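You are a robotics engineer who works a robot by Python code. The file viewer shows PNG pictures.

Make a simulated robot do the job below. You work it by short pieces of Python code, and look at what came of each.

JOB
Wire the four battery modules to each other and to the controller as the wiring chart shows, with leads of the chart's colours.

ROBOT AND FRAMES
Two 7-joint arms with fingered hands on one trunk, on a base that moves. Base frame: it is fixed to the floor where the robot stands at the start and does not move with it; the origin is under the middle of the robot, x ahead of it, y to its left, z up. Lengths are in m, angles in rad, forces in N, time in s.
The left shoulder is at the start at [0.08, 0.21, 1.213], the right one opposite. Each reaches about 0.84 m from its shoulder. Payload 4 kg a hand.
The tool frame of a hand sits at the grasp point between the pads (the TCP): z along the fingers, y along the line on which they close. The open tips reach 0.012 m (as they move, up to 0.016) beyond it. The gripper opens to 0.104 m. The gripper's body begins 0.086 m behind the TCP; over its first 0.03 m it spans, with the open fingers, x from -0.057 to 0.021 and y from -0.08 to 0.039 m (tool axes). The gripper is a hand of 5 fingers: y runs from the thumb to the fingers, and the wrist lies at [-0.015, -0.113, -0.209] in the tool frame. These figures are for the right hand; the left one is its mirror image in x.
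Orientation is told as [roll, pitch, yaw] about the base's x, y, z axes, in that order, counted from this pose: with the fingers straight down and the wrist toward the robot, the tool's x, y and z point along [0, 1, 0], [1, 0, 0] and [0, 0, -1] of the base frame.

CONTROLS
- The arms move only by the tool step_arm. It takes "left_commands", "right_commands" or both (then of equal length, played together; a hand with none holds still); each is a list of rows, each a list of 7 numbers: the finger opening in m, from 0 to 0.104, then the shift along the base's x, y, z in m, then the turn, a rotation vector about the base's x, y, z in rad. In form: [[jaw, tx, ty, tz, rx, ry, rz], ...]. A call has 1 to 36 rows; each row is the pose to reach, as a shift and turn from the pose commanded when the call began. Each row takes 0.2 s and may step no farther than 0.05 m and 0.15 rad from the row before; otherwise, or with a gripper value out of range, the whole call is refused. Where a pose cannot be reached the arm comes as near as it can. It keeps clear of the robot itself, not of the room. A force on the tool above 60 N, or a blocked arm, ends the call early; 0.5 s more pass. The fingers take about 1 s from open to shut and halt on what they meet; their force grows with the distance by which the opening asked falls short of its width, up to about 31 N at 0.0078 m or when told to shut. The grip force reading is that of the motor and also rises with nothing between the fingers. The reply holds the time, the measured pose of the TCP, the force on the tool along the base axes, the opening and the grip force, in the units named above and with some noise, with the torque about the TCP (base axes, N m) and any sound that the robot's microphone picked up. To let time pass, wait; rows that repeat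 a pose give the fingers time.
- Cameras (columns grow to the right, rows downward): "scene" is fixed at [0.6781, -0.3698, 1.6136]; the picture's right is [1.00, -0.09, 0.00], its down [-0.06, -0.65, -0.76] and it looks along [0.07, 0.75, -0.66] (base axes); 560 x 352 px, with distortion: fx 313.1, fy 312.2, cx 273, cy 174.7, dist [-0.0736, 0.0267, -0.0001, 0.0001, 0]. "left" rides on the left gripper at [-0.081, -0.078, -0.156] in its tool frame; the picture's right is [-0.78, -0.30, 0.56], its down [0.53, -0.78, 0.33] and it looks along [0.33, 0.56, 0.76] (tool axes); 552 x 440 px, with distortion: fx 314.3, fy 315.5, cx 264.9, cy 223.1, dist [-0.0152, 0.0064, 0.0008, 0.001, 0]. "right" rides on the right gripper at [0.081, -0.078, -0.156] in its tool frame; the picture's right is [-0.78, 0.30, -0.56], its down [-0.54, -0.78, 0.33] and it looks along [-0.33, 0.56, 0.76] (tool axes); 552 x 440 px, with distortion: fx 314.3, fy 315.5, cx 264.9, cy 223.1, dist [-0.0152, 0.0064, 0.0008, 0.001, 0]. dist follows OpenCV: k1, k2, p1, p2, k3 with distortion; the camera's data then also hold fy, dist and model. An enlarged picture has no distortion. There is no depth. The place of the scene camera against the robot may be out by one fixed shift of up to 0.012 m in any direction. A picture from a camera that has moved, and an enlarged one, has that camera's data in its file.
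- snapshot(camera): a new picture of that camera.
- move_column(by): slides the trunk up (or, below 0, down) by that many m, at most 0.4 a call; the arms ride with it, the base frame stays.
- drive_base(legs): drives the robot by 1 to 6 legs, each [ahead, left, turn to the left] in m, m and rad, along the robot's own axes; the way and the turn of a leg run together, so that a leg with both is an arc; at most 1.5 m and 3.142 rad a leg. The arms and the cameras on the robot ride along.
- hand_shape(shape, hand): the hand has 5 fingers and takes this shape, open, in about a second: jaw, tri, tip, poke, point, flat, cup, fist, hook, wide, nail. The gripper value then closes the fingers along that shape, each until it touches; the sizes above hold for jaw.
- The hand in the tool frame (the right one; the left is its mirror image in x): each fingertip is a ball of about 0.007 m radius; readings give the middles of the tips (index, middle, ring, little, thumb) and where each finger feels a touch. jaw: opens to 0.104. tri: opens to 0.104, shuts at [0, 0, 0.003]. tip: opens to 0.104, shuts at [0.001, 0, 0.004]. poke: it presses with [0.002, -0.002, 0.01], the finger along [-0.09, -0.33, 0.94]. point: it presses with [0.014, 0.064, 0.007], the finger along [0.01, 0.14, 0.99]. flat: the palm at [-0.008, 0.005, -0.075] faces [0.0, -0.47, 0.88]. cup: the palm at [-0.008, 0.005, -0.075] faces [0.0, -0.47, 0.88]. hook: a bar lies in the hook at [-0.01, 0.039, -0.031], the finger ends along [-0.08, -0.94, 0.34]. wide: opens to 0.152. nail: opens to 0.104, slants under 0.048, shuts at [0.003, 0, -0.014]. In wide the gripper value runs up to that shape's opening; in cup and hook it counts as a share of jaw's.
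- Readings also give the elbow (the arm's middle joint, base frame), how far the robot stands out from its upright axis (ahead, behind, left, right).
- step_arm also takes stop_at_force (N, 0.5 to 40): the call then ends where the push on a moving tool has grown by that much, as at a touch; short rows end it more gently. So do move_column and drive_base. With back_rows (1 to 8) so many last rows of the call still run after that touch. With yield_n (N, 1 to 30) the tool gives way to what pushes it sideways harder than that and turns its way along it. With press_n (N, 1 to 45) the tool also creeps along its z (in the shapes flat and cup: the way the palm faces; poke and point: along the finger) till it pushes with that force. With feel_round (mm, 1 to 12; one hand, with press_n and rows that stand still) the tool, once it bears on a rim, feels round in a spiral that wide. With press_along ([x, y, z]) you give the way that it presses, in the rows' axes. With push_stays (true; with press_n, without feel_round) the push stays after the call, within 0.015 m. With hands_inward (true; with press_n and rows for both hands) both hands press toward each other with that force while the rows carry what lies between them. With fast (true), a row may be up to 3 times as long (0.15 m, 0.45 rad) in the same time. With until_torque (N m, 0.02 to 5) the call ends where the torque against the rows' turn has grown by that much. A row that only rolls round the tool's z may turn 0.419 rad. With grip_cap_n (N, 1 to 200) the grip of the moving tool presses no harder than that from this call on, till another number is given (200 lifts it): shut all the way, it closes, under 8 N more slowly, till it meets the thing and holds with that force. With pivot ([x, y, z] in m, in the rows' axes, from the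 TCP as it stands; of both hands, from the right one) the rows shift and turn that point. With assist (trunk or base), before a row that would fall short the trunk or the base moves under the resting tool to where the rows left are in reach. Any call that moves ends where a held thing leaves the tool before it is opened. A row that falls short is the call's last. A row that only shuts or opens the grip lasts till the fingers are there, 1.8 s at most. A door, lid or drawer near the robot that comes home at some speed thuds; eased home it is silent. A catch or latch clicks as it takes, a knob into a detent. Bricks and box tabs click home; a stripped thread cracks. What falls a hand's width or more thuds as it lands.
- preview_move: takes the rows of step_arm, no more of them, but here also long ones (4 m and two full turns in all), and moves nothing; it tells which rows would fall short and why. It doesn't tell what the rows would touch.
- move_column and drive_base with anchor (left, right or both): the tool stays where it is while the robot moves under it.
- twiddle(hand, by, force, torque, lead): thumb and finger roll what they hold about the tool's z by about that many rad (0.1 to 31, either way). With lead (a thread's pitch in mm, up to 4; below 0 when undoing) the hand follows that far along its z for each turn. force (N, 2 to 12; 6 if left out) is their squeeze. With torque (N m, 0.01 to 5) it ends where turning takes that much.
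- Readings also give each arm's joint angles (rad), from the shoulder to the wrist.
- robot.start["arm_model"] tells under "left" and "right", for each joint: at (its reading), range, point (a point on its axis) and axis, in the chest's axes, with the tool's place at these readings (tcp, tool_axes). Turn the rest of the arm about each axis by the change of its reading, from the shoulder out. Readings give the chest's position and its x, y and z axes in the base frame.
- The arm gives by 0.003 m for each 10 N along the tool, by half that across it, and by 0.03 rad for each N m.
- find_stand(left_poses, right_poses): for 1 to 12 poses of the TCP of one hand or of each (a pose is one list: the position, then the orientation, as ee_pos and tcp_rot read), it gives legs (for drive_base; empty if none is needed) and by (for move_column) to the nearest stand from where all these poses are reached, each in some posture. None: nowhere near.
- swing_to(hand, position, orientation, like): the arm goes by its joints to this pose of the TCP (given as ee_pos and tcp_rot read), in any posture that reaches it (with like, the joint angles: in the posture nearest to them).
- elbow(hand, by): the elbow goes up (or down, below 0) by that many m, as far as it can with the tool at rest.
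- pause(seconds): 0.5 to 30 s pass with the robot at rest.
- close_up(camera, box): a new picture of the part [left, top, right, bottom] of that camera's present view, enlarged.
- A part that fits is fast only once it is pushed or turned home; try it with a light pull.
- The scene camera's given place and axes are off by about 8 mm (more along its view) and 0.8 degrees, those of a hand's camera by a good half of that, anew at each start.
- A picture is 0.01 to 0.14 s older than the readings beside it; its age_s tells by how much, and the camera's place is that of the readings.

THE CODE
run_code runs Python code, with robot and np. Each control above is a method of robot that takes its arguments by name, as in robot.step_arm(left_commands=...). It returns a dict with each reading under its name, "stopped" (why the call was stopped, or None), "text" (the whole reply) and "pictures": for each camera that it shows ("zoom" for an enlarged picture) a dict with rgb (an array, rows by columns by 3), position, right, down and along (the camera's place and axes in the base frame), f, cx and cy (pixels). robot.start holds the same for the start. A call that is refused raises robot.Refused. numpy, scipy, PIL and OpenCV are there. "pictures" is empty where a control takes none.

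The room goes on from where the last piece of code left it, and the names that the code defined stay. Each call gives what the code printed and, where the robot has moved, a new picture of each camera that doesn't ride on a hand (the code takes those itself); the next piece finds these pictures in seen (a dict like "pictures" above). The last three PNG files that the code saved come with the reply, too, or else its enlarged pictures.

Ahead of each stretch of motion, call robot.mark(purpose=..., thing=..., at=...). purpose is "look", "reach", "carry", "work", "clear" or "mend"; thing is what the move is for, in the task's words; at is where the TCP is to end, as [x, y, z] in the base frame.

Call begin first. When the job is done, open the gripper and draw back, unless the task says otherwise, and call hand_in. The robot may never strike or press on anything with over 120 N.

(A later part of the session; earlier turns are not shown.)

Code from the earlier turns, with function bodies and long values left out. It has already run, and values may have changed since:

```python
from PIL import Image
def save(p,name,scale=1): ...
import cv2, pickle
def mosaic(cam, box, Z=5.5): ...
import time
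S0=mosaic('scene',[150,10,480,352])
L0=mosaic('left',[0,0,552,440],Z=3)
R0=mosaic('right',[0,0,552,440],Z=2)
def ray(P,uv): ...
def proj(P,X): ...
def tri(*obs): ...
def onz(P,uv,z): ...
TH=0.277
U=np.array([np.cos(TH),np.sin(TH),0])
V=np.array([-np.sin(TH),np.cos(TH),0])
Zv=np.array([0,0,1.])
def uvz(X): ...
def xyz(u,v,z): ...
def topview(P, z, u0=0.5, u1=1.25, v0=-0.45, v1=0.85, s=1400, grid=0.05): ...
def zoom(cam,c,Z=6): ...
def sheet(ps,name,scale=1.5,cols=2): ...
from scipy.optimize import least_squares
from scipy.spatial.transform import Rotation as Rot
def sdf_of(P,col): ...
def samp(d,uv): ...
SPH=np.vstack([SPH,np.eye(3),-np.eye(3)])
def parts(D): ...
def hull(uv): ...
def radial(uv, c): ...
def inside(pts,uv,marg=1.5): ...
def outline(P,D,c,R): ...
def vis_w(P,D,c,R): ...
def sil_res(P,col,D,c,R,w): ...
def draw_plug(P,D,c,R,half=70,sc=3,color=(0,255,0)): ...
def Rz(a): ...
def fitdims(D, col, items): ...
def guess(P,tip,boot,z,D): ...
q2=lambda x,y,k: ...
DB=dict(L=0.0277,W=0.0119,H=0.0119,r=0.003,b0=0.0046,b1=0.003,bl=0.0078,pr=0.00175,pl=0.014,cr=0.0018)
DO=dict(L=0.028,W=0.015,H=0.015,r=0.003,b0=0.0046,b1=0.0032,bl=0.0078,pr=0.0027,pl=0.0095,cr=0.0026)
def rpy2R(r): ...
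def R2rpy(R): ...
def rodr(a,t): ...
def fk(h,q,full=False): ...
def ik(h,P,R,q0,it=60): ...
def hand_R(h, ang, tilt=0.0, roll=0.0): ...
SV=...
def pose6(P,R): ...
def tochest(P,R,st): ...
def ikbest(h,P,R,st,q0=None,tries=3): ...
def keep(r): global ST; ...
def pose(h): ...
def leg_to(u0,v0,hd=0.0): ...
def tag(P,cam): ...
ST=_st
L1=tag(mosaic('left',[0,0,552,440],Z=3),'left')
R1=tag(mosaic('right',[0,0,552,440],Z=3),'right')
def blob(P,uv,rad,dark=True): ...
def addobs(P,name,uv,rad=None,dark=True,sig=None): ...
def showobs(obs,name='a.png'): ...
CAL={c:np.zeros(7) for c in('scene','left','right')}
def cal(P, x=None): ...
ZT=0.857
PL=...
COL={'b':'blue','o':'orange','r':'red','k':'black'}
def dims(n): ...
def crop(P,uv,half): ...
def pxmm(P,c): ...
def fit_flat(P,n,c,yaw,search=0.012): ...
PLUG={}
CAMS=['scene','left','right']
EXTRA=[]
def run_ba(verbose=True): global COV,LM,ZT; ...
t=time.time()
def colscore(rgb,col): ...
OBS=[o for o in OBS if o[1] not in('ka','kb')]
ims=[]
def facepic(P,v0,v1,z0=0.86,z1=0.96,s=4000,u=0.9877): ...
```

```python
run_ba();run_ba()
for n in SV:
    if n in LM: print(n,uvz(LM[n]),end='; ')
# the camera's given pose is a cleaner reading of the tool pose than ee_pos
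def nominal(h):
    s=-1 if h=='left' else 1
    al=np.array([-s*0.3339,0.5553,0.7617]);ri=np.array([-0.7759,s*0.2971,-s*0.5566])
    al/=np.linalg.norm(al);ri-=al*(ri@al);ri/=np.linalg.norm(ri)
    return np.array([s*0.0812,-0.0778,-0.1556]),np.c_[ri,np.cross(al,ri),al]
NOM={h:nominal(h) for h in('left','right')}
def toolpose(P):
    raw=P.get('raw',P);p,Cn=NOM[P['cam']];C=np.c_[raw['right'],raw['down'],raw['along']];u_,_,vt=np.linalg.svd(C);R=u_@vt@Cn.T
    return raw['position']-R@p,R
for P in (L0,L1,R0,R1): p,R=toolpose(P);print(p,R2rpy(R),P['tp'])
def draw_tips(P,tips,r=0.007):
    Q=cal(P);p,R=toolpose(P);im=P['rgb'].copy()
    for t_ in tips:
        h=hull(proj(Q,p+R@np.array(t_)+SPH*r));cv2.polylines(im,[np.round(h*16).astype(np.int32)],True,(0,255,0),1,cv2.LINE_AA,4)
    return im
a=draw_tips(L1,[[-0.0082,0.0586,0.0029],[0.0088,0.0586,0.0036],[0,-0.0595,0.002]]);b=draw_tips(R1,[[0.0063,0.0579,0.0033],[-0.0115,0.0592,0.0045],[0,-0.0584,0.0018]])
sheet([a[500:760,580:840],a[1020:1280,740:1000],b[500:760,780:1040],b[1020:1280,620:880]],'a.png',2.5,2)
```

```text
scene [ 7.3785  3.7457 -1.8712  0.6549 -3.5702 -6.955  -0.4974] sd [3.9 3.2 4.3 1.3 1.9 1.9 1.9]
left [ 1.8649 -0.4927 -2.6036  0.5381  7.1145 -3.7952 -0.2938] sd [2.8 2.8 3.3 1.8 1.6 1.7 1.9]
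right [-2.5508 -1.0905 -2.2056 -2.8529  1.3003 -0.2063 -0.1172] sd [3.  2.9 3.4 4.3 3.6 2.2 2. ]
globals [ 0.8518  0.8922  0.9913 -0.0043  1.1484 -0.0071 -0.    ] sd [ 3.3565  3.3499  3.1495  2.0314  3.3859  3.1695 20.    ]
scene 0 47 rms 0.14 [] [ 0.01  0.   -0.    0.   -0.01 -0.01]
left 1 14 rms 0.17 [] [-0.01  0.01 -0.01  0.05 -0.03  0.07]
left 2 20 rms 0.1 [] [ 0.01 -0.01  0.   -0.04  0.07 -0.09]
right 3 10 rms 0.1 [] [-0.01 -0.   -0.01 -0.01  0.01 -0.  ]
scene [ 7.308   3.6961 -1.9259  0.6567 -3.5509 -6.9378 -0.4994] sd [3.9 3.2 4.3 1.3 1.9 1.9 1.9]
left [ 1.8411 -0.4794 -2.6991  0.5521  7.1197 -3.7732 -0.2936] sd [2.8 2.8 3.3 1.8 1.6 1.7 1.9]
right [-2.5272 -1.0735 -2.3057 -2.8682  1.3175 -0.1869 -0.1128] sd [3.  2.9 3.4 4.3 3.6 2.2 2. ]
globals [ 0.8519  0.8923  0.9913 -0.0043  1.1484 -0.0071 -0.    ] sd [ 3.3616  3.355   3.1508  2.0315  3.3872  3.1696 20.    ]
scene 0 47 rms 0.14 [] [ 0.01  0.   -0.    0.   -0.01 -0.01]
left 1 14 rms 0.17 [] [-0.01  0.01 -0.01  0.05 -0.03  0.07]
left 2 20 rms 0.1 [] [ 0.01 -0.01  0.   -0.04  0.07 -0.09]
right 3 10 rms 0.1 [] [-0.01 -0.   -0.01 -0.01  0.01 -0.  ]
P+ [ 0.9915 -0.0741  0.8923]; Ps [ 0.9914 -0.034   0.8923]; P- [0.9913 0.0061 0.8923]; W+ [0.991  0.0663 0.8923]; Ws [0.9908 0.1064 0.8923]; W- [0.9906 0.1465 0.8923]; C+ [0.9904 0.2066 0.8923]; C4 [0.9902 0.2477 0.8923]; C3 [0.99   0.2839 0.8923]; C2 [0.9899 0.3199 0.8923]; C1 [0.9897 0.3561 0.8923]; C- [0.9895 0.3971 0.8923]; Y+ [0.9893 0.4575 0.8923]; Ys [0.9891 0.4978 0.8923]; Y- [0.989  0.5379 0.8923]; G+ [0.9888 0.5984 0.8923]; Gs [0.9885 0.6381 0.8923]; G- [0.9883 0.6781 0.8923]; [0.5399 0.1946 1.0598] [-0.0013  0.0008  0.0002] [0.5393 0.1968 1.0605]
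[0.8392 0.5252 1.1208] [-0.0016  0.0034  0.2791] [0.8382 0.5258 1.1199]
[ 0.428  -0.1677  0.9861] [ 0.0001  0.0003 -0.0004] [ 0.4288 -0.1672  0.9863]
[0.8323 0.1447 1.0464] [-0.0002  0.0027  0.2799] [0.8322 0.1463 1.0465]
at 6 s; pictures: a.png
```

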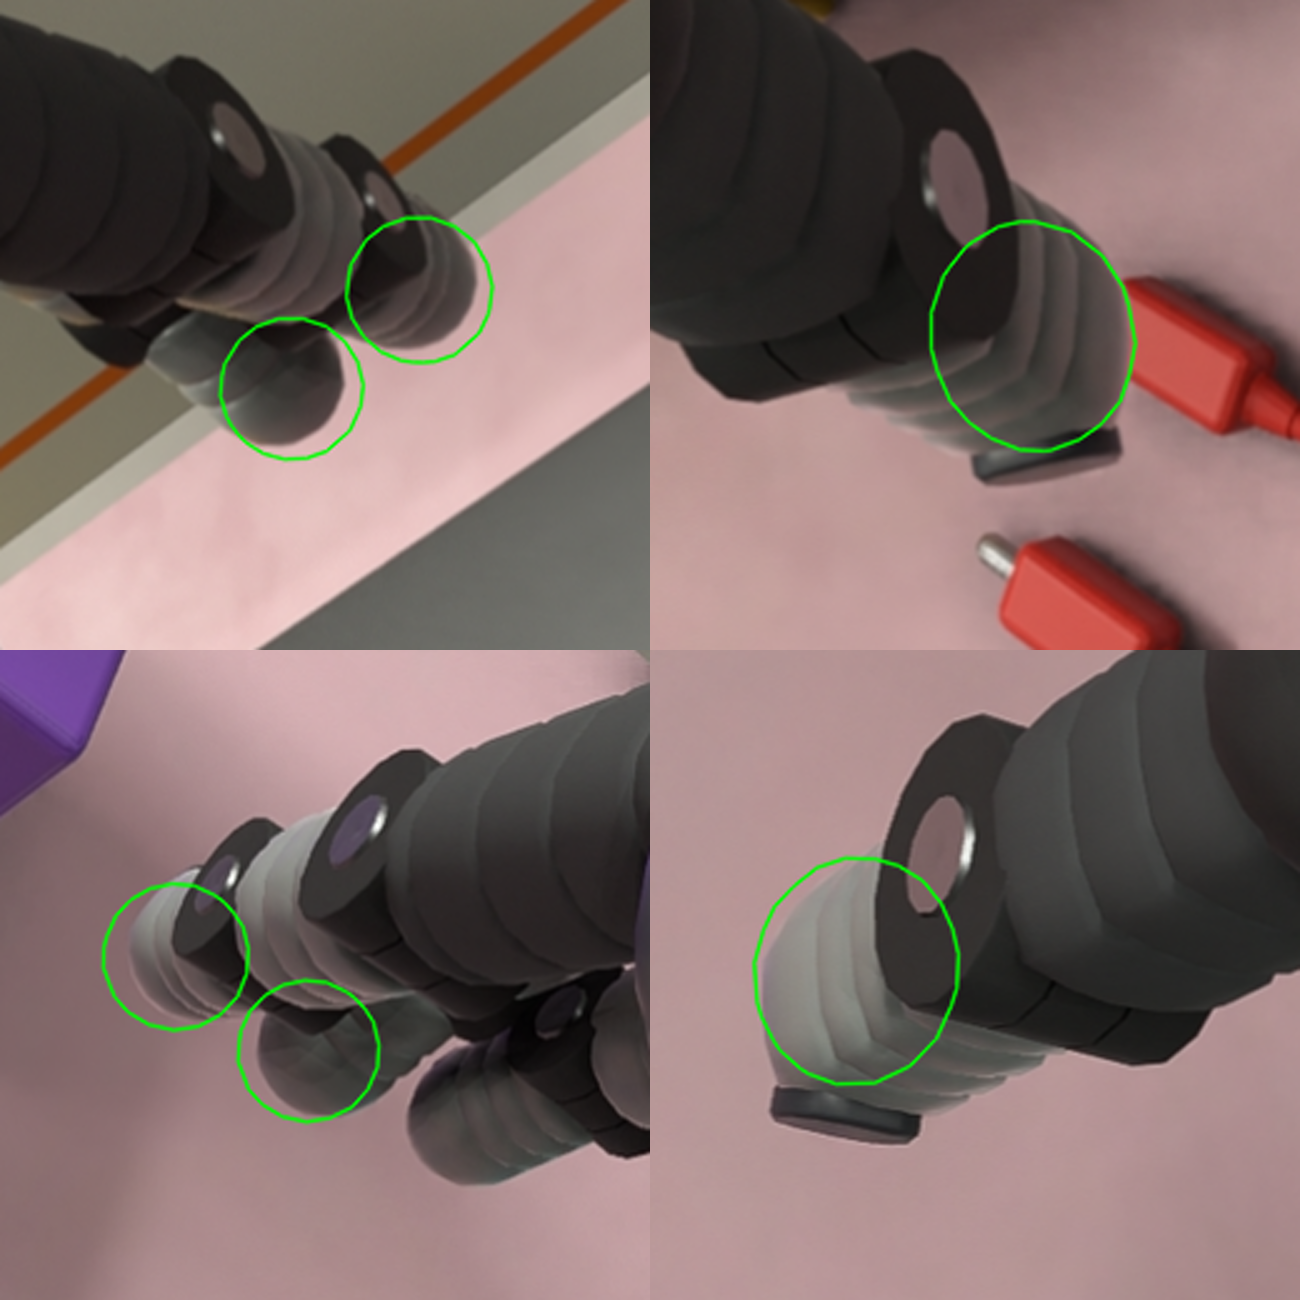

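```python
import inspect
SIGK=0.3
def run_ba(verbose=True,nfev=25):
    global ZT,LM,GL
    names=sorted({o[1] for o in OBS});views=[]
    def vkey(P): return (P['cam'],)+tuple(np.round(P.get('raw',P)['position'],4))
    for o in OBS:
        if vkey(o[0]) not in views: views.append(vkey(o[0]))
    X0=[]
    for n in names:
        ob=[(cal(P),uv) for P,m,uv,s in OBS if m==n]
        if n in LM: X0.append(LM[n])
        elif n[0]=='c':
            o,d=ray(*ob[0]);X0.append(o+d*(1.146-o@U)/(d@U))
        else: X0.append(onz(*ob[0],ZT+dims(n)['H']/2))
    nv=len(views);nl=len(names)
    x0=np.r_[np.concatenate([CAL[c] for c in CAMS]),GL,np.zeros(6*nv),np.ravel(X0)]
    groups={}
    for P,n,uv,s in OBS: groups.setdefault(id(P),[P,[],[],[]]);g=groups[id(P)];g[1].append(names.index(n));g[2].append(uv);g[3].append(s*SIGK)
    groups=[(P,np.array(i),np.array(uv),np.array(s),CAMS.index(P['cam']),views.index(vkey(P))) for P,i,uv,s in groups.values()]
    isS=np.array([n in SV for n in names]);isC=np.array([n[0]=='c' for n in names]);isP=~isS&~isC
    hP=np.array([dims(n)['H']/2 for n in names])[isP]
    pri=np.r_[[.008,.008,.012,.012,.012,.012,.0005],[.003,.003,.004,.007,.007,.007,.0005],[.003,.003,.004,.007,.007,.007,.0005]]
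    vs=np.tile([.00006]*3+[.00012]*3,nv)
    def f(x):
        g=x[21:28];vw=x[28:28+6*nv].reshape(nv,6);X=x[28+6*nv:].reshape(nl,3);res=[]
        for P,i,uv,s,ci,vi in groups:
            Q=cal(P,x[7*ci:7*ci+7]+np.r_[vw[vi],0]);res.append(((proj(Q,X[i])-uv)/s[:,None]).ravel())
        u=X@U;v=X@V
        res+=[x[:21]/pri,vw.ravel()/vs,(X[isP,2]-g[0]-hP)/.0002,(X[isS,2]-g[1])/.00005,(u[isS]-g[2]-g[3]*v[isS])/.0001,(u[isC]-g[4]-g[5]*v[isC]-g[6]*(X[isC,2]-1.15))/.0001,[g[6]/0.02]]
        L=dict(zip(names,X))
        for e in EXTRA: res.append(e(L,g[0]))
        return np.concatenate(res)
    s=least_squares(f,x0,x_scale=0.001,max_nfev=8);s=least_squares(f,s.x,loss='soft_l1',f_scale=2,x_scale=0.001,max_nfev=nfev);x=s.x
    for i,c in enumerate(CAMS): CAL[c]=x[7*i:7*i+7]
    GL=x[21:28];ZT=x[21];LM.update(zip(names,x[28+6*nv:].reshape(nl,3)))
    sd=np.sqrt(np.diag(np.linalg.inv(s.jac.T@s.jac)))
    if verbose:
        for i,c in enumerate(CAMS): print(c,(CAL[c]*1e3).round(2),'sd',(sd[7*i:7*i+7]*1e3).round(1))
        print('globals',x[21:28],'sd',(sd[21:25]*1e3).round(2))
        k=0
        for P,i,uv,sg,ci,vi in groups:
            r=s.fun[k:k+2*len(i)].reshape(-1,2);k+=2*len(i);nr=np.linalg.norm(r,axis=1)
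            if len(i)>3 or nr.max()>2.5: print(P['cam'],vi,len(i),'rms',round(float(np.sqrt((r**2).mean())),2),[(names[a],round(float(b),1)) for a,b in zip(i,nr) if b>2.5],(x[28+6*vi:34+6*vi]*1e3).round(2))
GL=np.array([0.8519,0.8923,0.9913,-0.0043,1.1484,-0.0071,0])
run_ba()
def refit(n,P=S0):
    c,y=PLUG[n];c=LM[n].copy() if n in LM else c.copy();c[2]=ZT+dims(n)['H']/2
    c,y,e=fit_flat(cal(P),n,c,y,0.004);PLUG[n]=(c,y);return e
for n in PL:
    if n[0]!='k': refit(n)
print({n:(uvz(c)[:2].round(4).tolist(),round(float(np.degrees(y-TH)),1)) for n,(c,y) in PLUG.items()})
def tp(h):
    P=robot.snapshot(camera=h)['pictures'][h];P['cam']=h;return toolpose(P)
print(tp('left'),pose('left'))
```

```text
scene [ 8.18  4.34 -3.    0.52 -3.58 -7.11 -0.3 ] sd [3.  2.5 3.  0.4 1.1 1.  0.5]
left [ 2.46 -1.25 -2.49  0.66  7.25 -4.02 -0.26] sd [2.2 2.1 2.6 0.9 0.6 1.1 0.5]
right [-1.87 -1.48 -1.63 -4.25  1.75 -0.98 -0.02] sd [2.3 2.2 2.7 2.  1.4 1.2 0.5]
globals [ 0.8513  0.8918  0.992  -0.0045  1.1492 -0.0073 -0.0001] sd [2.7  2.7  2.49 1.39]
scene 0 47 rms 0.44 [] [ 0.  0. -0.  0. -0. -0.]
left 1 14 rms 0.52 [] [-0.01 -0.   -0.01  0.05 -0.02  0.06]
left 2 20 rms 0.27 [] [ 0.01  0.    0.01 -0.05  0.03 -0.06]
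right 3 10 rms 0.26 [] [-0. -0. -0. -0.  0. -0.]
{'b4a': ([0.7541, -0.064], 50.3), 'b4b': ([0.7893, -0.0937], 50.1), 'o3a': ([0.7427, 0.1245], 41.5), 'o3b': ([0.7726, 0.0894], 41.5), 'b3a': ([0.8445, 0.0076], -79.8), 'b3b': ([0.8899, 0.0161], -79.8), 'b2a': ([0.6143, 0.1736], -134.3), 'b2b': ([0.6471, 0.141], -136.8), 'ra': ([0.8794, 0.4181], 42.9), 'rb': ([0.9109, 0.3841], 43.9), 'o2a': ([0.729, 0.3945], -48.6), 'o2b': ([0.7636, 0.425], -49.2), 'ka': ([0.9052, 0.6205], -72.2), 'kb': ([0.9441, 0.6475], -74.0), 'b1a': ([0.7694, 0.585], -96.6), 'b1b': ([0.8163, 0.5798], -101.3), 'o1a': ([0.6816, 0.6597], -152.3), 'o1b': ([0.7098, 0.6202], -150.2)}
(array([0.8392, 0.5252, 1.1208]), array([[-0.2755,  0.9613, -0.0029],
       [ 0.9613,  0.2755, -0.0024],
       [-0.0016, -0.0034, -1.    ]])) (array([0.8382, 0.5258, 1.1199]), array([[-0.2764,  0.961 , -0.0036],
       [ 0.9611,  0.2764, -0.0021],
       [-0.001 , -0.004 , -1.    ]]))
at 6 s; pictures: none, as the robot has not moved
```

```python
from scipy.spatial.transform import Slerp
from scipy.interpolate import CubicSpline
JAW={'left':0.102,'right':0.104}
def bez(pts,t):
    p=[np.array(a,float) for a in pts]
    while len(p)>1: p=[a*(1-t)+b*t for a,b in zip(p[:-1],p[1:])]
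    return p[0]
def smooth(t): t=np.clip(t,0,1);return t*t*(3-2*t)
def ease(t): return 0.35*t+0.65*smooth(t)
def plan(h,pts,R1=None,jaw=None,vmax=0.042,wmax=0.13,rspan=(0,1),jspan=(0,0.7),n=None,p0R0=None,via=None):
    # bezier from the present pose over pts; returns absolute poses
    p0,R0=p0R0 or tp(h);R1=R0 if R1 is None else R1
    j0=JAW[h];j1=j0 if jaw is None else jaw
    rv=Rot.from_matrix(R1@R0.T).as_rotvec()
    ts=np.linspace(0,1,200);B=np.array([bez([p0]+list(pts),t) for t in ts]);s=np.r_[0,np.cumsum(np.linalg.norm(np.diff(B,axis=0),axis=1))]+ts*1e-6;s/=s[-1]
    for N in ([n] if n else range(1,80)):
        out=[]
        for k in range(1,N+1):
            e=ease(k/N) if N>2 else k/N;p=np.array([np.interp(e,s,B[:,i]) for i in range(3)])
            a=ease(np.clip((k/N-rspan[0])/(rspan[1]-rspan[0]),0,1));b=np.clip((k/N-jspan[0])/(jspan[1]-jspan[0]),0,1)
            out.append((j0+(j1-j0)*b,p,Rot.from_rotvec(rv*a).as_matrix()@R0))
        ps=np.array([p0]+[o[1] for o in out]);Rs=[R0]+[o[2] for o in out]
        dv=np.linalg.norm(np.diff(ps,axis=0),axis=1).max();dw=max(np.linalg.norm(Rot.from_matrix(b@a.T).as_rotvec()) for a,b in zip(Rs[:-1],Rs[1:]))
        if dv<=vmax and dw<=wmax: break
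    return out
def rows(h,poses,p0R0=None):
    p0,R0=p0R0 or tp(h)
    return [[float(j)]+[float(a) for a in p-p0]+[float(a) for a in Rot.from_matrix(R@R0.T).as_rotvec()] for j,p,R in poses]
def brief(r,h):
    p,R=tp(h);F=np.array(r[h+'_ft_force'])
    print('t',r['time'],h,'uvz',uvz(p),'F',uvz(F).round(1),'w',r[h+'_grip_width'],'g',r[h+'_gripper_force'],'q',r[h+'_joint angles'],'stopped',r['stopped'])
    known=('time','left_','right_','trunk','robot x','stands','chest')
    for l in r['text'].split('\n'):
        if not l.startswith(known) or 'touch' in l or 'sound' in l: print('   >',l)
def go(left=None,right=None,**kw):
    a={}
    for h,ps in(('left',left),('right',right)):
        if ps: a[h+'_commands']=rows(h,ps)
    r=keep(robot.step_arm(**a,**kw))
    for h,ps in(('left',left),('right',right)):
        if ps: JAW[h]=ps[-1][0];brief(r,h)
    return r
def prev(left=None,right=None):
    a={h+'_commands':rows(h,ps) for h,ps in(('left',left),('right',right)) if ps}
    print(robot.preview_move(**a)['text'])
def mark(purpose,thing,p): robot.mark(purpose=purpose,thing=thing,at=[round(float(a),4) for a in p])
TILT=0.12;DG=0.018
def grasp_pose(h,n,tilt=TILT,d=DG,clear=0.0005,roll=0.0):
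    c,y=PLUG[n];D=dims(n);R=hand_R(h,y-TH,tilt,roll);dv=Rz(y)@[1,0,0]
    s=1 if h=='left' else -1
    low=min((R@np.array(t))[2] for t in ([s*0.0088,0.013,0.004],[-s*0.0082,0.013,0.004],[0,-0.014,0.003]))-0.007
    p=c+dv*(D['L']/2-d);p[2]=ZT+clear-low
    return p,R
def swing_poses(h,ang,N,dz=0.0):
    p0,R0=tp(h);th=ST['robot x, y, heading'][2];sh=np.array(ST['chest position'])+Rz(th)@[0.077,0.21 if h=='left' else -0.21,0]
    return [(JAW[h],sh+Rz(ang*ease(k/N))@(p0-sh)+Zv*dz*ease(k/N),Rz(ang*ease(k/N))@R0) for k in range(1,N+1)]
g,Rg=grasp_pose('left','b3b');print(uvz(g),g[2]-ZT)
pre=g+Zv*0.055
N=15
lp=plan('left',[xyz(0.89,0.10,1.09),pre+Zv*0.08,pre],Rg,0.026,n=N)
rp=swing_poses('right',-1.05,12);rp+=[rp[-1]]*(N-12)
print(np.array(rows('left',lp)).round(3)[:,:4]);print(uvz(rp[-1][1]),np.abs(np.diff(np.array(rows('right',rp)),axis=0)).max(0))
prev(lp,rp)
```

```text
[0.8892 0.0201 0.8638] 0.01252470196755795
[[ 0.095 -0.001 -0.011 -0.002]
 [ 0.088 -0.001 -0.028 -0.005]
 [ 0.08  -0.002 -0.048 -0.01 ]
 [ 0.073 -0.003 -0.072 -0.017]
 [ 0.066 -0.003 -0.099 -0.025]
 [ 0.059 -0.003 -0.127 -0.037]
 [ 0.051 -0.002 -0.155 -0.051]
 [ 0.044 -0.    -0.182 -0.067]
 [ 0.037  0.002 -0.206 -0.087]
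 [ 0.03   0.004 -0.227 -0.109]
 [ 0.026  0.007 -0.243 -0.131]
 [ 0.026  0.009 -0.253 -0.154]
 [ 0.026  0.01  -0.26  -0.174]
 [ 0.026  0.01  -0.262 -0.191]
 [ 0.026  0.011 -0.263 -0.202]]
[ 0.7026 -0.4119  1.0464] [0.     0.0144 0.0403 0.     0.     0.     0.1151]
every row is in reach
left fingertips at the last pose, as now bent (base frame): [[0.903, 0.281, 0.918], [0.897, 0.296, 0.915], [0.827, 0.287, 0.971], [0.821, 0.297, 0.977], [0.794, 0.236, 0.918]]
right fingertips at the last pose, as now bent (base frame): [[0.832, -0.24, 1.044], [0.821, -0.253, 1.043], [0.809, -0.265, 1.047], [0.797, -0.275, 1.066], [0.744, -0.163, 1.045]]
at 6 s; pictures: scene
```

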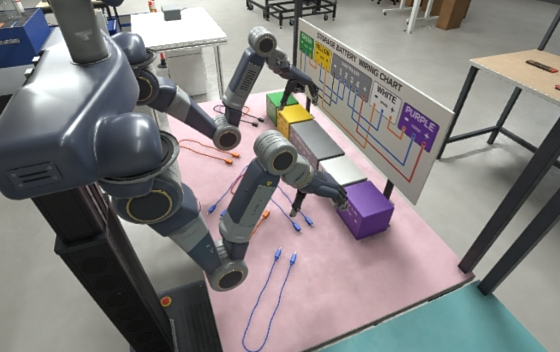

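```python
a=uvz(onz(cal(R0),(857,247),ZT));b=uvz(onz(cal(R0),(735,215),ZT+0.02));print(a,b)
assert a[1]<-0.55 or a[0]>0.95
mark('reach','blue lead, plug for controller 3',pre)
r=go(lp,rp)
def raw_px(P,X):
    Q=cal(P);x=(np.asarray(X)-Q['position']);z=x@Q['along'];a,b=x@Q['right']/z,x@Q['down']/z;r2=a*a+b*b;k=1+P['dist'][0]*r2+P['dist'][1]*r2*r2
    return np.array([P['cx']+P['f']*a*k,P['cy']+P['fy']*b*k])
def snap(cam):
    P=robot.snapshot(camera=cam)['pictures'][cam];P['cam']=cam;return P
def look(cam,X,Z=6):
    P=zoom(cam,raw_px(snap(cam),X),Z);P['cam']=cam;return P
L2=mosaic('left',[0,0,552,440],Z=3);L2['cam']='left'
im=draw_tips(L2,[r['left_fingertips'][i] for i in (0,1,4)])
Image.fromarray(im).save('l2.png');print(r['left_fingertips'])
```

```text
[ 0.9234 -0.8183  0.8513] [ 0.7859 -0.5491  0.8713]
t 9.5 left uvz [0.8885 0.0208 0.9197] F [1.1 1.  0.2] w 0.0237 g 0.0 q [-0.532, 0.428, -0.264, 1.555, -0.354, -1.499, 0.956] stopped None
   > left joints allow a turn about the tool's z of: [3.84, -2.269]
   > right joints allow a turn about the tool's z of: [3.665, -4.014]
t 9.5 right uvz [ 0.701  -0.4122  1.0484] F [-0.6 -0.2  1.4] w 0.1038 g 0.0 q [0.616, 0.424, 0.365, 2.21, -0.192, -1.953, -0.084] stopped None
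   > left joints allow a turn about the tool's z of: [3.84, -2.269]
   > right joints allow a turn about the tool's z of: [3.665, -4.014]
[[-0.0086, 0.0188, 0.0039], [0.0093, 0.0197, 0.0042], [0.0252, -0.0067, -0.0554], [0.0373, -0.0077, -0.0618], [-0.0001, -0.0203, 0.003]]
at 10 s; pictures: scene, l2.png
```

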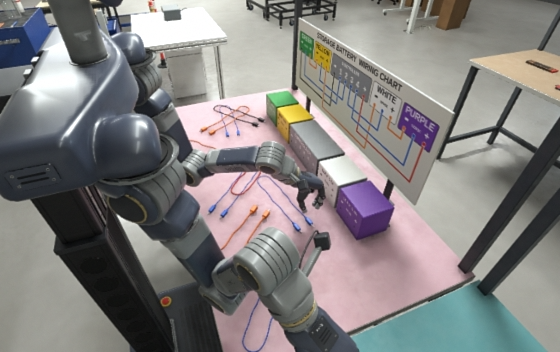

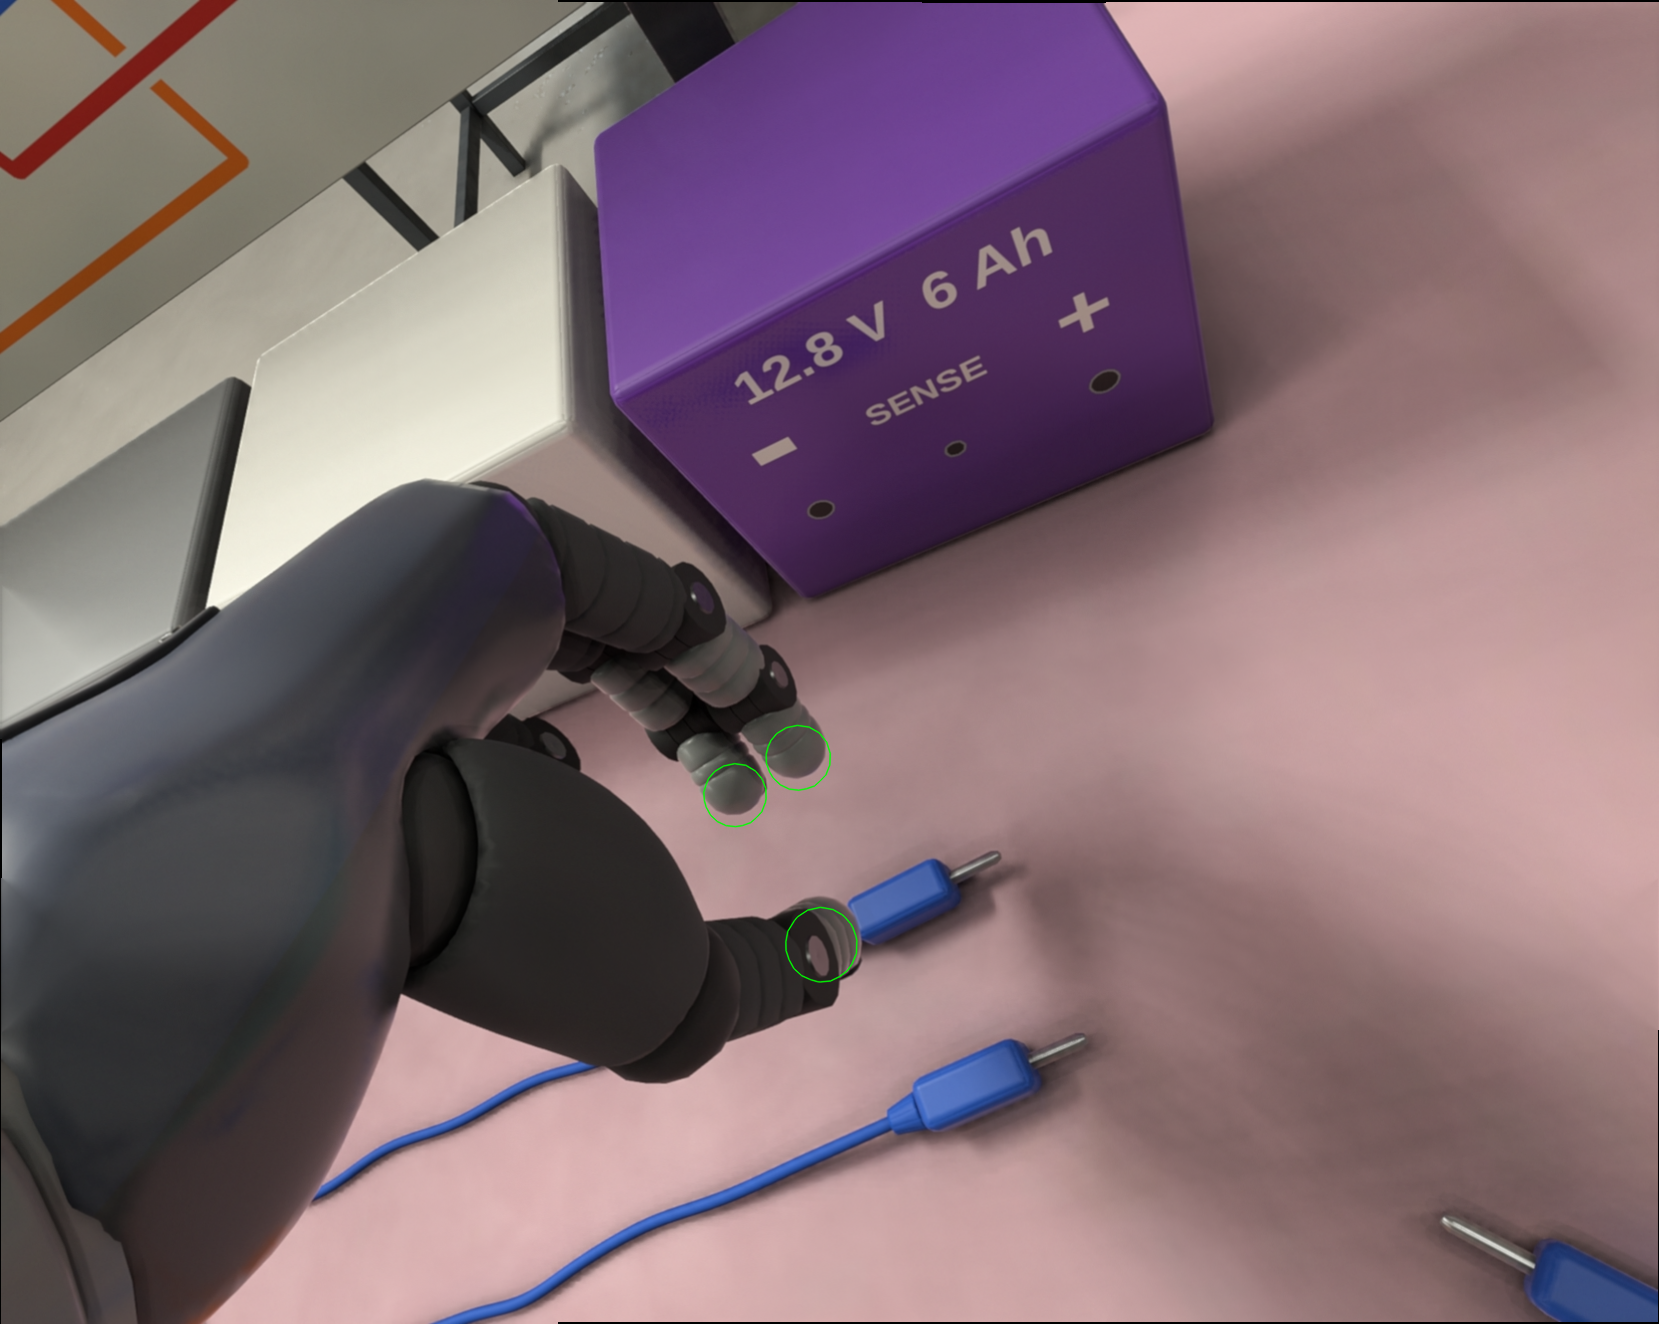

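```python
def add_sockets(P,names,sig=0.5):
    Q=cal(P)
    for n in names:
        k=pxmm(Q,LM[n]);rad=k*(3.6 if n[1] in '+-' else 2.6)
        c=addobs(P,n,proj(Q,LM[n]),max(rad,4),True,sig)
        if c is not None: print(n,(c-proj(Q,LM[n])).round(1),end=' ')
def add_plug(P,n,sig=0.9,key=None):
    c,y,e=fit_flat(cal(P),n,*PLUG[n],search=0.006);print(n,(uvz(c)-uvz(PLUG[n][0]))*1e3,round(np.degrees(y-PLUG[n][1]),1),round(e,2))
    OBS.append((P,key or n,proj(cal(P),c),sig));return draw_plug(cal(P),dims(n),c,Rz(y),110,2)
add_sockets(L2,['P+','Ps','P-'])
ims=[add_plug(L2,'b3a'),add_plug(L2,'b3b')]
run_ba()
zt=look('left',tp('left')[0]);a=draw_tips(zt,[[-0.0084,0.0192,0.0039],[0.009,0.0194,0.0042],[0,-0.0203,0.003]])
zs_=look('scene',tp('left')[0]+[0,0,0.01],4)
sheet(ims+[a,zs_['rgb']],'a.png',1.5,2)
```

```text
P+ [-9.1  3.4] Ps [-8.3  3. ] P- [-7.6  2.8] b3a [-0.175   2.2634  0.    ] 0.6 0.17
b3b [-0.1254  1.8954  0.    ] -0.2 0.07
scene [ 2.23  7.61  1.91  0.98 -2.25 -6.42 -0.36] sd [1.4 1.7 1.6 0.4 0.7 0.5 0.5]
left [ 5.22  4.3  -1.29  1.41  7.23 -2.61  0.06] sd [1.1 0.5 2.3 0.6 0.4 0.4 0.5]
right [-7.08  2.16 -1.4  -5.07  1.76  0.12 -0.03] sd [1.2 0.9 2.3 1.7 1.4 0.8 0.5]
globals [ 0.8477  0.8883  0.987  -0.0029  1.1438 -0.0063 -0.0001] sd [2.47 2.48 1.06 0.57]
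scene 0 47 rms 0.53 [] [ 0.  0.  0.  0. -0. -0.]
left 1 14 rms 0.4 [] [-0.   -0.01 -0.    0.05 -0.02 -0.01]
left 2 20 rms 0.3 [] [-0.    0.02  0.03 -0.07 -0.   -0.05]
right 3 10 rms 0.48 [] [-0.  0. -0. -0.  0.  0.]
left 4 5 rms 1.15 [('b3b', 3.4)] [ 0.01 -0.01 -0.03  0.02  0.03  0.06]
at 10 s; pictures: a.png
```

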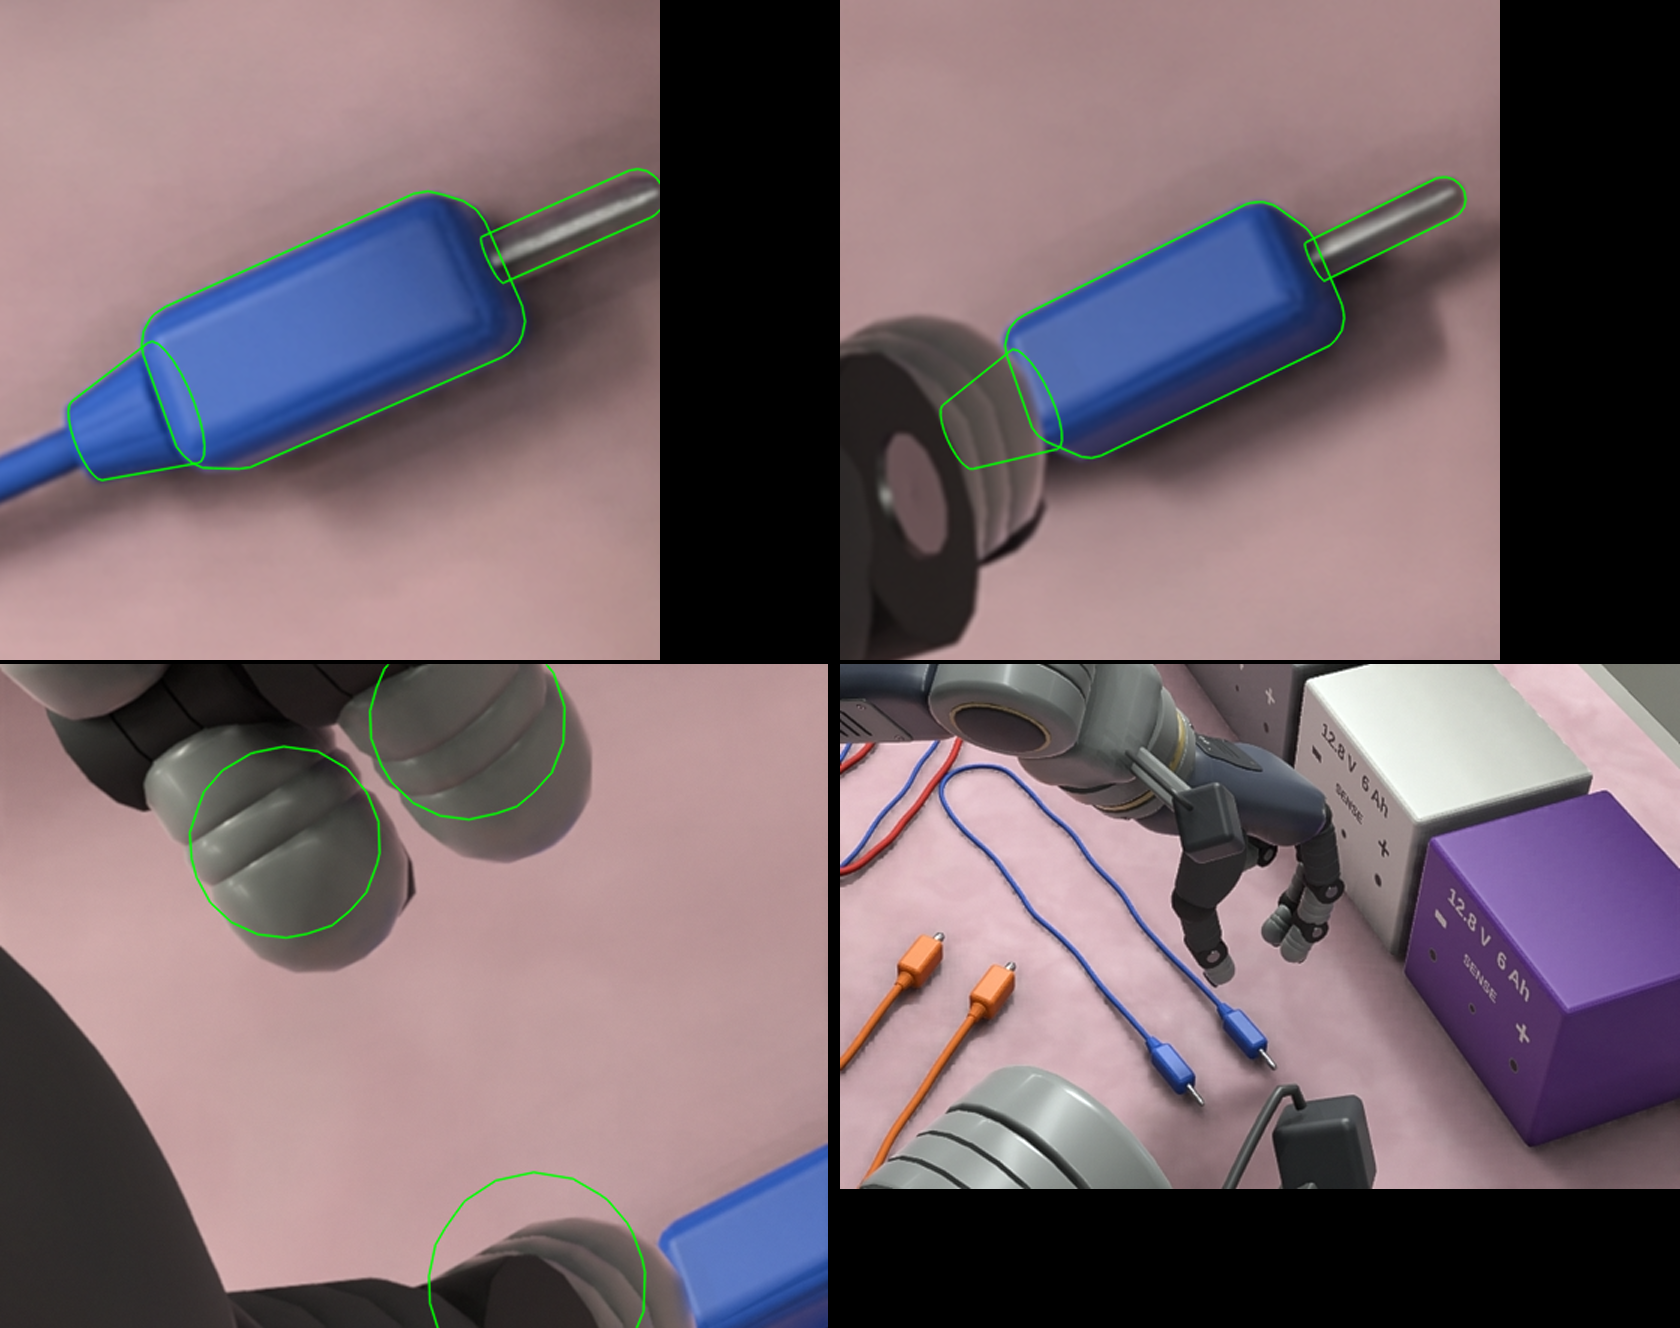

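```python
FIX=[]  # (picture, world point, uv, sigma px)
def run_ba(verbose=True,nfev=25):
    global ZT,LM,GL
    names=sorted({o[1] for o in OBS});views=[]
    def vkey(P): return (P['cam'],)+tuple(np.round(P.get('raw',P)['position'],4))
    for o in OBS:
        if vkey(o[0]) not in views: views.append(vkey(o[0]))
    X0=[]
    for n in names:
        ob=[(cal(P),uv) for P,m,uv,s in OBS if m==n]
        if n in LM: X0.append(LM[n])
        elif n[0]=='c':
            o,d=ray(*ob[0]);X0.append(o+d*(1.146-o@U)/(d@U))
        elif n[0]=='f': X0.append(tri(*ob)[0])
        else: X0.append(onz(*ob[0],ZT+dims(n)['H']/2))
    nv=len(views);nl=len(names)
    x0=np.r_[np.concatenate([CAL[c] for c in CAMS]),GL,np.zeros(6*nv),np.ravel(X0)]
    groups={}
    for P,n,uv,s in OBS: groups.setdefault(id(P),[P,[],[],[]]);g=groups[id(P)];g[1].append(names.index(n));g[2].append(uv);g[3].append(s*SIGK)
    groups=[(P,np.array(i),np.array(uv),np.array(s),CAMS.index(P['cam']),views.index(vkey(P))) for P,i,uv,s in groups.values()]
    isS=np.array([n in SV for n in names]);isC=np.array([n[0]=='c' for n in names]);isP=np.array([n[0] in 'bork' for n in names])
    hP=np.array([dims(n)['H']/2 for n in names])[isP]
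    pri=np.r_[[.008,.008,.012,.012,.012,.012,.0005],[.004,.004,.004,.007,.007,.007,.0005],[.004,.004,.004,.007,.007,.007,.0005]]
    vs=np.tile([.00006]*3+[.00012]*3,nv)
    def f(x):
        g=x[21:28];vw=x[28:28+6*nv].reshape(nv,6);X=x[28+6*nv:].reshape(nl,3);res=[]
        for P,i,uv,s,ci,vi in groups:
            Q=cal(P,x[7*ci:7*ci+7]+np.r_[vw[vi],0]);res.append(((proj(Q,X[i])-uv)/s[:,None]).ravel())
        u=X@U;v=X@V
        res+=[x[:21]/pri,vw.ravel()/vs,(X[isP,2]-g[0]-hP)/.0002,(X[isS,2]-g[1])/.00005,(u[isS]-g[2]-g[3]*v[isS])/.0001,(u[isC]-g[4]-g[5]*v[isC]-g[6]*(X[isC,2]-1.15))/.0001,[g[6]/0.02]]
        L=dict(zip(names,X))
        for e in EXTRA: res.append(e(L,g[0]))
        for P,Xf,uv,s in FIX:
            ci=CAMS.index(P['cam']);res.append((proj(cal(P,x[7*ci:7*ci+7]),Xf)-uv)/s)
        return np.concatenate(res)
    s=least_squares(f,x0,x_scale=0.001,max_nfev=6);s=least_squares(f,s.x,loss='soft_l1',f_scale=2,x_scale=0.001,max_nfev=nfev);x=s.x
    for i,c in enumerate(CAMS): CAL[c]=x[7*i:7*i+7]
    GL=x[21:28];ZT=x[21];LM.update(zip(names,x[28+6*nv:].reshape(nl,3)))
    sd=np.sqrt(np.diag(np.linalg.inv(s.jac.T@s.jac)))
    if verbose:
        for i,c in enumerate(CAMS): print(c,(CAL[c]*1e3).round(2),'sd',(sd[7*i:7*i+7]*1e3).round(1))
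        print('globals',x[21:28],'sd',(sd[21:25]*1e3).round(2))
        k=0
        for P,i,uv,sg,ci,vi in groups:
            r=s.fun[k:k+2*len(i)].reshape(-1,2);k+=2*len(i);nr=np.linalg.norm(r,axis=1)
            if nr.max()>2.5: print(P['cam'],vi,len(i),'rms',round(float(np.sqrt((r**2).mean())),2),[(names[a],round(float(b),1)) for a,b in zip(i,nr) if b>2.5],(x[28+6*vi:34+6*vi]*1e3).round(2))
        if FIX: print('fix',s.fun[-2*len(FIX):].round(1))
p,R=toolpose(zt)
TI,TM,TT=p+R@[-0.0084,0.0192,0.0039],p+R@[0.009,0.0194,0.0042],p+R@[0,-0.0203,0.003]
FIX+=[(zt,TM,np.array([208.7,140.7]),7),(zt,TI,np.array([331.3,68.7]),7)]
zs2=look('scene',p,6)
run_ba()
im=zs2['rgb'];im=cv2.resize(im,None,fx=3,fy=3,interpolation=cv2.INTER_CUBIC)
for X in (TI,TM,TT):
    h=(hull(proj(cal(zs2),X+SPH*0.007))+0.5)*3-0.5;cv2.polylines(im,[np.round(h*16).astype(np.int32)],True,(0,255,0),1,cv2.LINE_AA,4)
sheet([im[250:800,550:1150],cv2.resize(draw_tips(zt,[[-0.0084,0.0192,0.0039],[0.009,0.0194,0.0042],[0,-0.0203,0.003]]),None,fx=1.25,fy=1.25)],'a.png',1.3,2)
```

```text
scene [ 2.03  5.46  0.29  1.21 -2.29 -6.32 -0.45] sd [1.1 0.9 1.2 0.4 0.6 0.4 0.5]
left [ 3.74  3.25 -3.84  0.95  6.76 -2.28  0.32] sd [0.5 0.5 1.4 0.6 0.4 0.3 0.5]
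right [-5.42  1.12 -3.84 -5.39  1.32  0.12 -0.06] sd [0.8 0.8 1.3 1.7 1.4 0.8 0.5]
globals [ 0.8509  0.8914  0.9867 -0.0027  1.1434 -0.0065 -0.0002] sd [1.28 1.31 0.76 0.48]
left 4 5 rms 1.09 [('b3b', 3.2)] [ 0.05 -0.03 -0.04  0.04  0.06  0.06]
fix [-0.4 -2.3 -0.7 -3.4]
at 10 s; pictures: a.png
```

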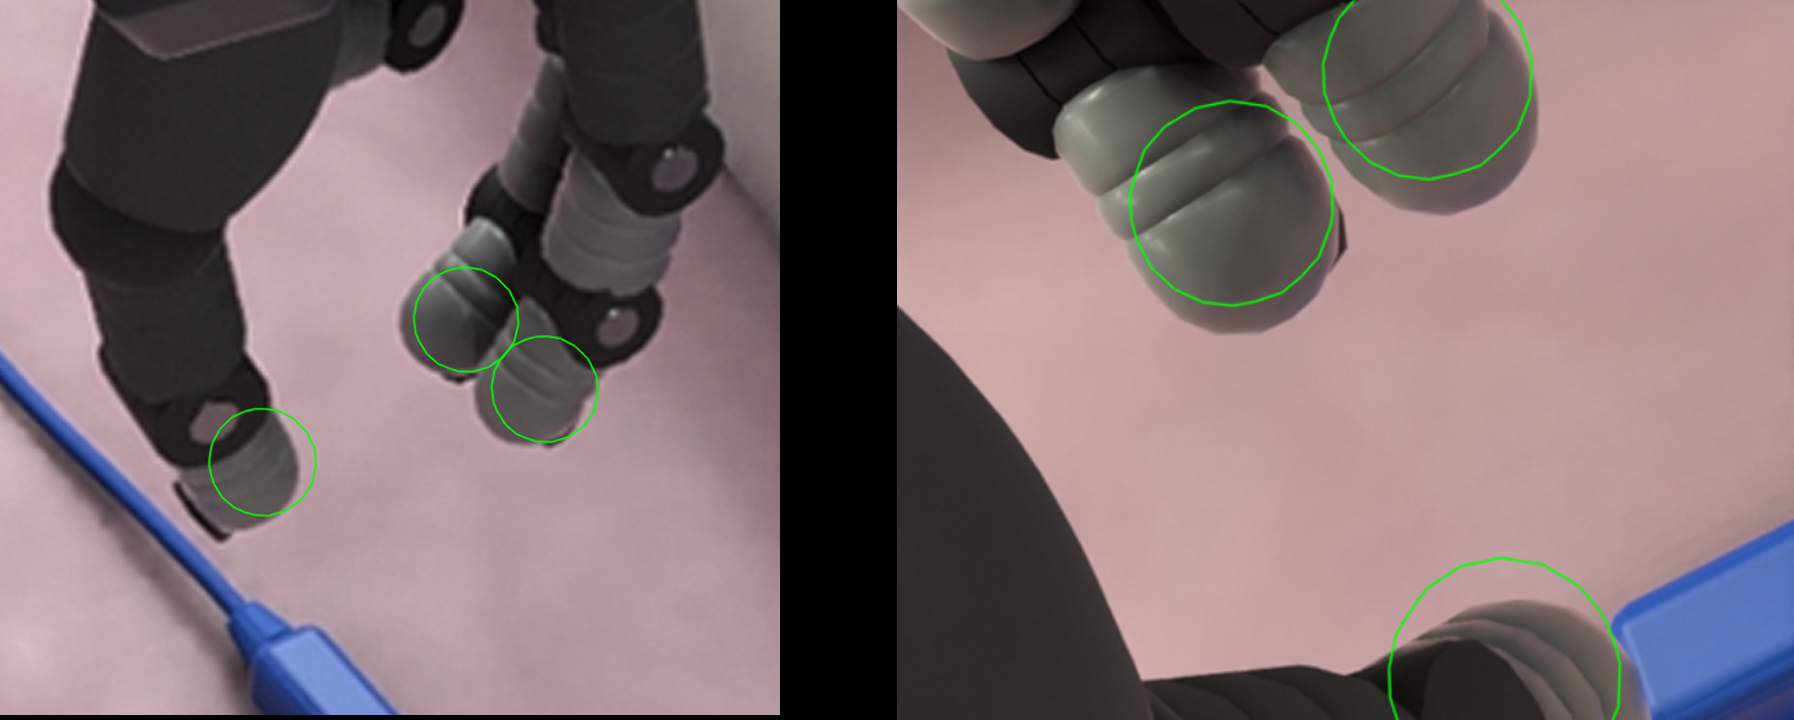

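```python
FIX=[(P,X,uv,3) for P,X,uv,s in FIX]
OBS=[(P,n,uv,(s*3 if (P is L2 and n[0]=='b') else s)) for P,n,uv,s in OBS]
run_ba()
c,y=PLUG['b3b'];c=LM['b3b'].copy();c[2]=ZT+DB['H']/2
c,y,e=fit_flat(cal(L2),'b3b',c,y,0.004);PLUG['b3b']=(c,y);print(uvz(c),np.degrees(y-TH),e)
g,Rg=grasp_pose('left','b3b');print(uvz(g),uvz(tp('left')[0]))
mark('reach','blue lead, plug for controller 3',g)
r=go(plan('left',[g+Zv*0.03,g+Zv*0.007],Rg,0.026,vmax=0.018))
r=go(plan('left',[g-Zv*0.004],Rg,n=6),stop_at_force=2.5)
print(r['text'])
p,R=tp('left');print('tips z',[(p+R@np.array(t))[2]-0.007-ZT for t in r['left_fingertips']])
sheet([look('left',p,5),look('scene',p,6)],'a.png',1.5,2)
```

```text
scene [ 3.42  5.05  0.15  1.3  -2.7  -6.52 -0.53] sd [1.  0.6 1.1 0.4 0.7 0.4 0.6]
left [ 3.53  1.93 -3.84  0.16  6.03 -2.42  0.65] sd [0.2 0.4 1.1 0.6 0.4 0.4 0.6]
right [-4.39 -0.17 -3.54 -6.2   0.39 -0.51 -0.08] sd [0.8 0.8 1.  1.8 1.4 0.8 0.5]
globals [ 0.8514  0.8919  0.9878 -0.0031  1.1444 -0.0071 -0.0003] sd [0.87 0.92 0.64 0.49]
scene 0 47 rms 0.63 [('cYs', 2.8)] [ 0.  0.  0.  0. -0. -0.]
fix [ 0.  -2.  -0.6 -4.3]
[0.886  0.0179 0.8573] -80.08877195310133 0.05481039080653478
[0.8853 0.022  0.8639] [0.8885 0.0208 0.9197]
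t 10.7 left uvz [0.8847 0.0217 0.8707] F [-0.7 -0.5  0.4] w 0.0237 g 0.1 q [-0.529, 0.354, -0.272, 1.477, -0.375, -1.36, 1.005] stopped None
   > left joints allow a turn about the tool's z of: [3.665, -2.269]
t 12.6 left uvz [0.8859 0.0215 0.8622] F [ 0.1 -0.   0.5] w 0.0237 g 0.0 q [-0.525, 0.346, -0.271, 1.461, -0.379, -1.335, 1.012] stopped stopped in row 6 (left hand): the force on the tool changed by as much as was asked; the commanded pose now lies on the row's line, as far along as the tool got
   > left joints allow a turn about the tool's z of: [3.491, -2.269]
   > stopped in row 6 (left hand): the force on the tool changed by as much as was asked; the commanded pose now lies on the row's line, as far along as the tool got
time: 12.6
left_ee_pos: [0.8445, 0.263, 0.8648]
left_tcp_rot: [-0.119, 0.002, 0.445]
left_ft_force: [0.1, 0.0, 0.5]
left_torque: [0.0, -0.01, -0.02]
left_grip_width: 0.0237
left_gripper_force: 0.0
left_shape: tri
left_fingertips: [[-0.0086, 0.0188, 0.0039], [0.0093, 0.0197, 0.0042], [0.0252, -0.0067, -0.0554], [0.0373, -0.0077, -0.0618], [-0.0001, -0.0203, 0.003]]
left_joint angles: [-0.525, 0.346, -0.271, 1.461, -0.379, -1.335, 1.012]
left_elbow: [0.4727, 0.3963, 0.9862]
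right_ee_pos: [0.7869, -0.2054, 1.0476]
right_tcp_rot: [-0.002, 0.006, -0.767]
right_ft_force: [0.1, 0.1, 0.0]
right_torque: [0.04, 0.02, 0.0]
right_grip_width: 0.1038
right_gripper_force: 0.1
right_shape: jaw
right_fingertips: [[0.0063, 0.0579, 0.0033], [-0.0115, 0.0592, 0.0045], [-0.0277, 0.0587, -0.0005], [-0.0432, 0.0566, -0.0184], [-0.0001, -0.0584, 0.0018]]
right_joint angles: [0.616, 0.426, 0.365, 2.208, -0.192, -1.953, -0.084]
right_elbow: [0.6147, -0.0227, 0.992]
left joints allow a turn about the tool's z of: [3.491, -2.269]
trunk travel left (down, up): [-0.649, 0.191]
robot x, y, heading: [0.3767, 0.1862, 0.28]
stands out: [0.53, 0.27, 0.297, 0.571]
chest position: [0.3758, 0.1853, 1.2731]
chest axes: [[0.961, 0.2767, -0.0018], [-0.2767, 0.961, 0.0011], [0.002, -0.0005, 1.0]]
stopped in row 6 (left hand): the force on the tool changed by as much as was asked; the commanded pose now lies on the row's line, as far along as the tool got
tips z [np.float64(0.0009305274789349616), np.float64(-0.0015185383072565672), np.float64(0.055771286972565726), np.float64(0.06067266216867828), np.float64(0.0008494030375433281)]
at 13 s; pictures: scene, a.png
```

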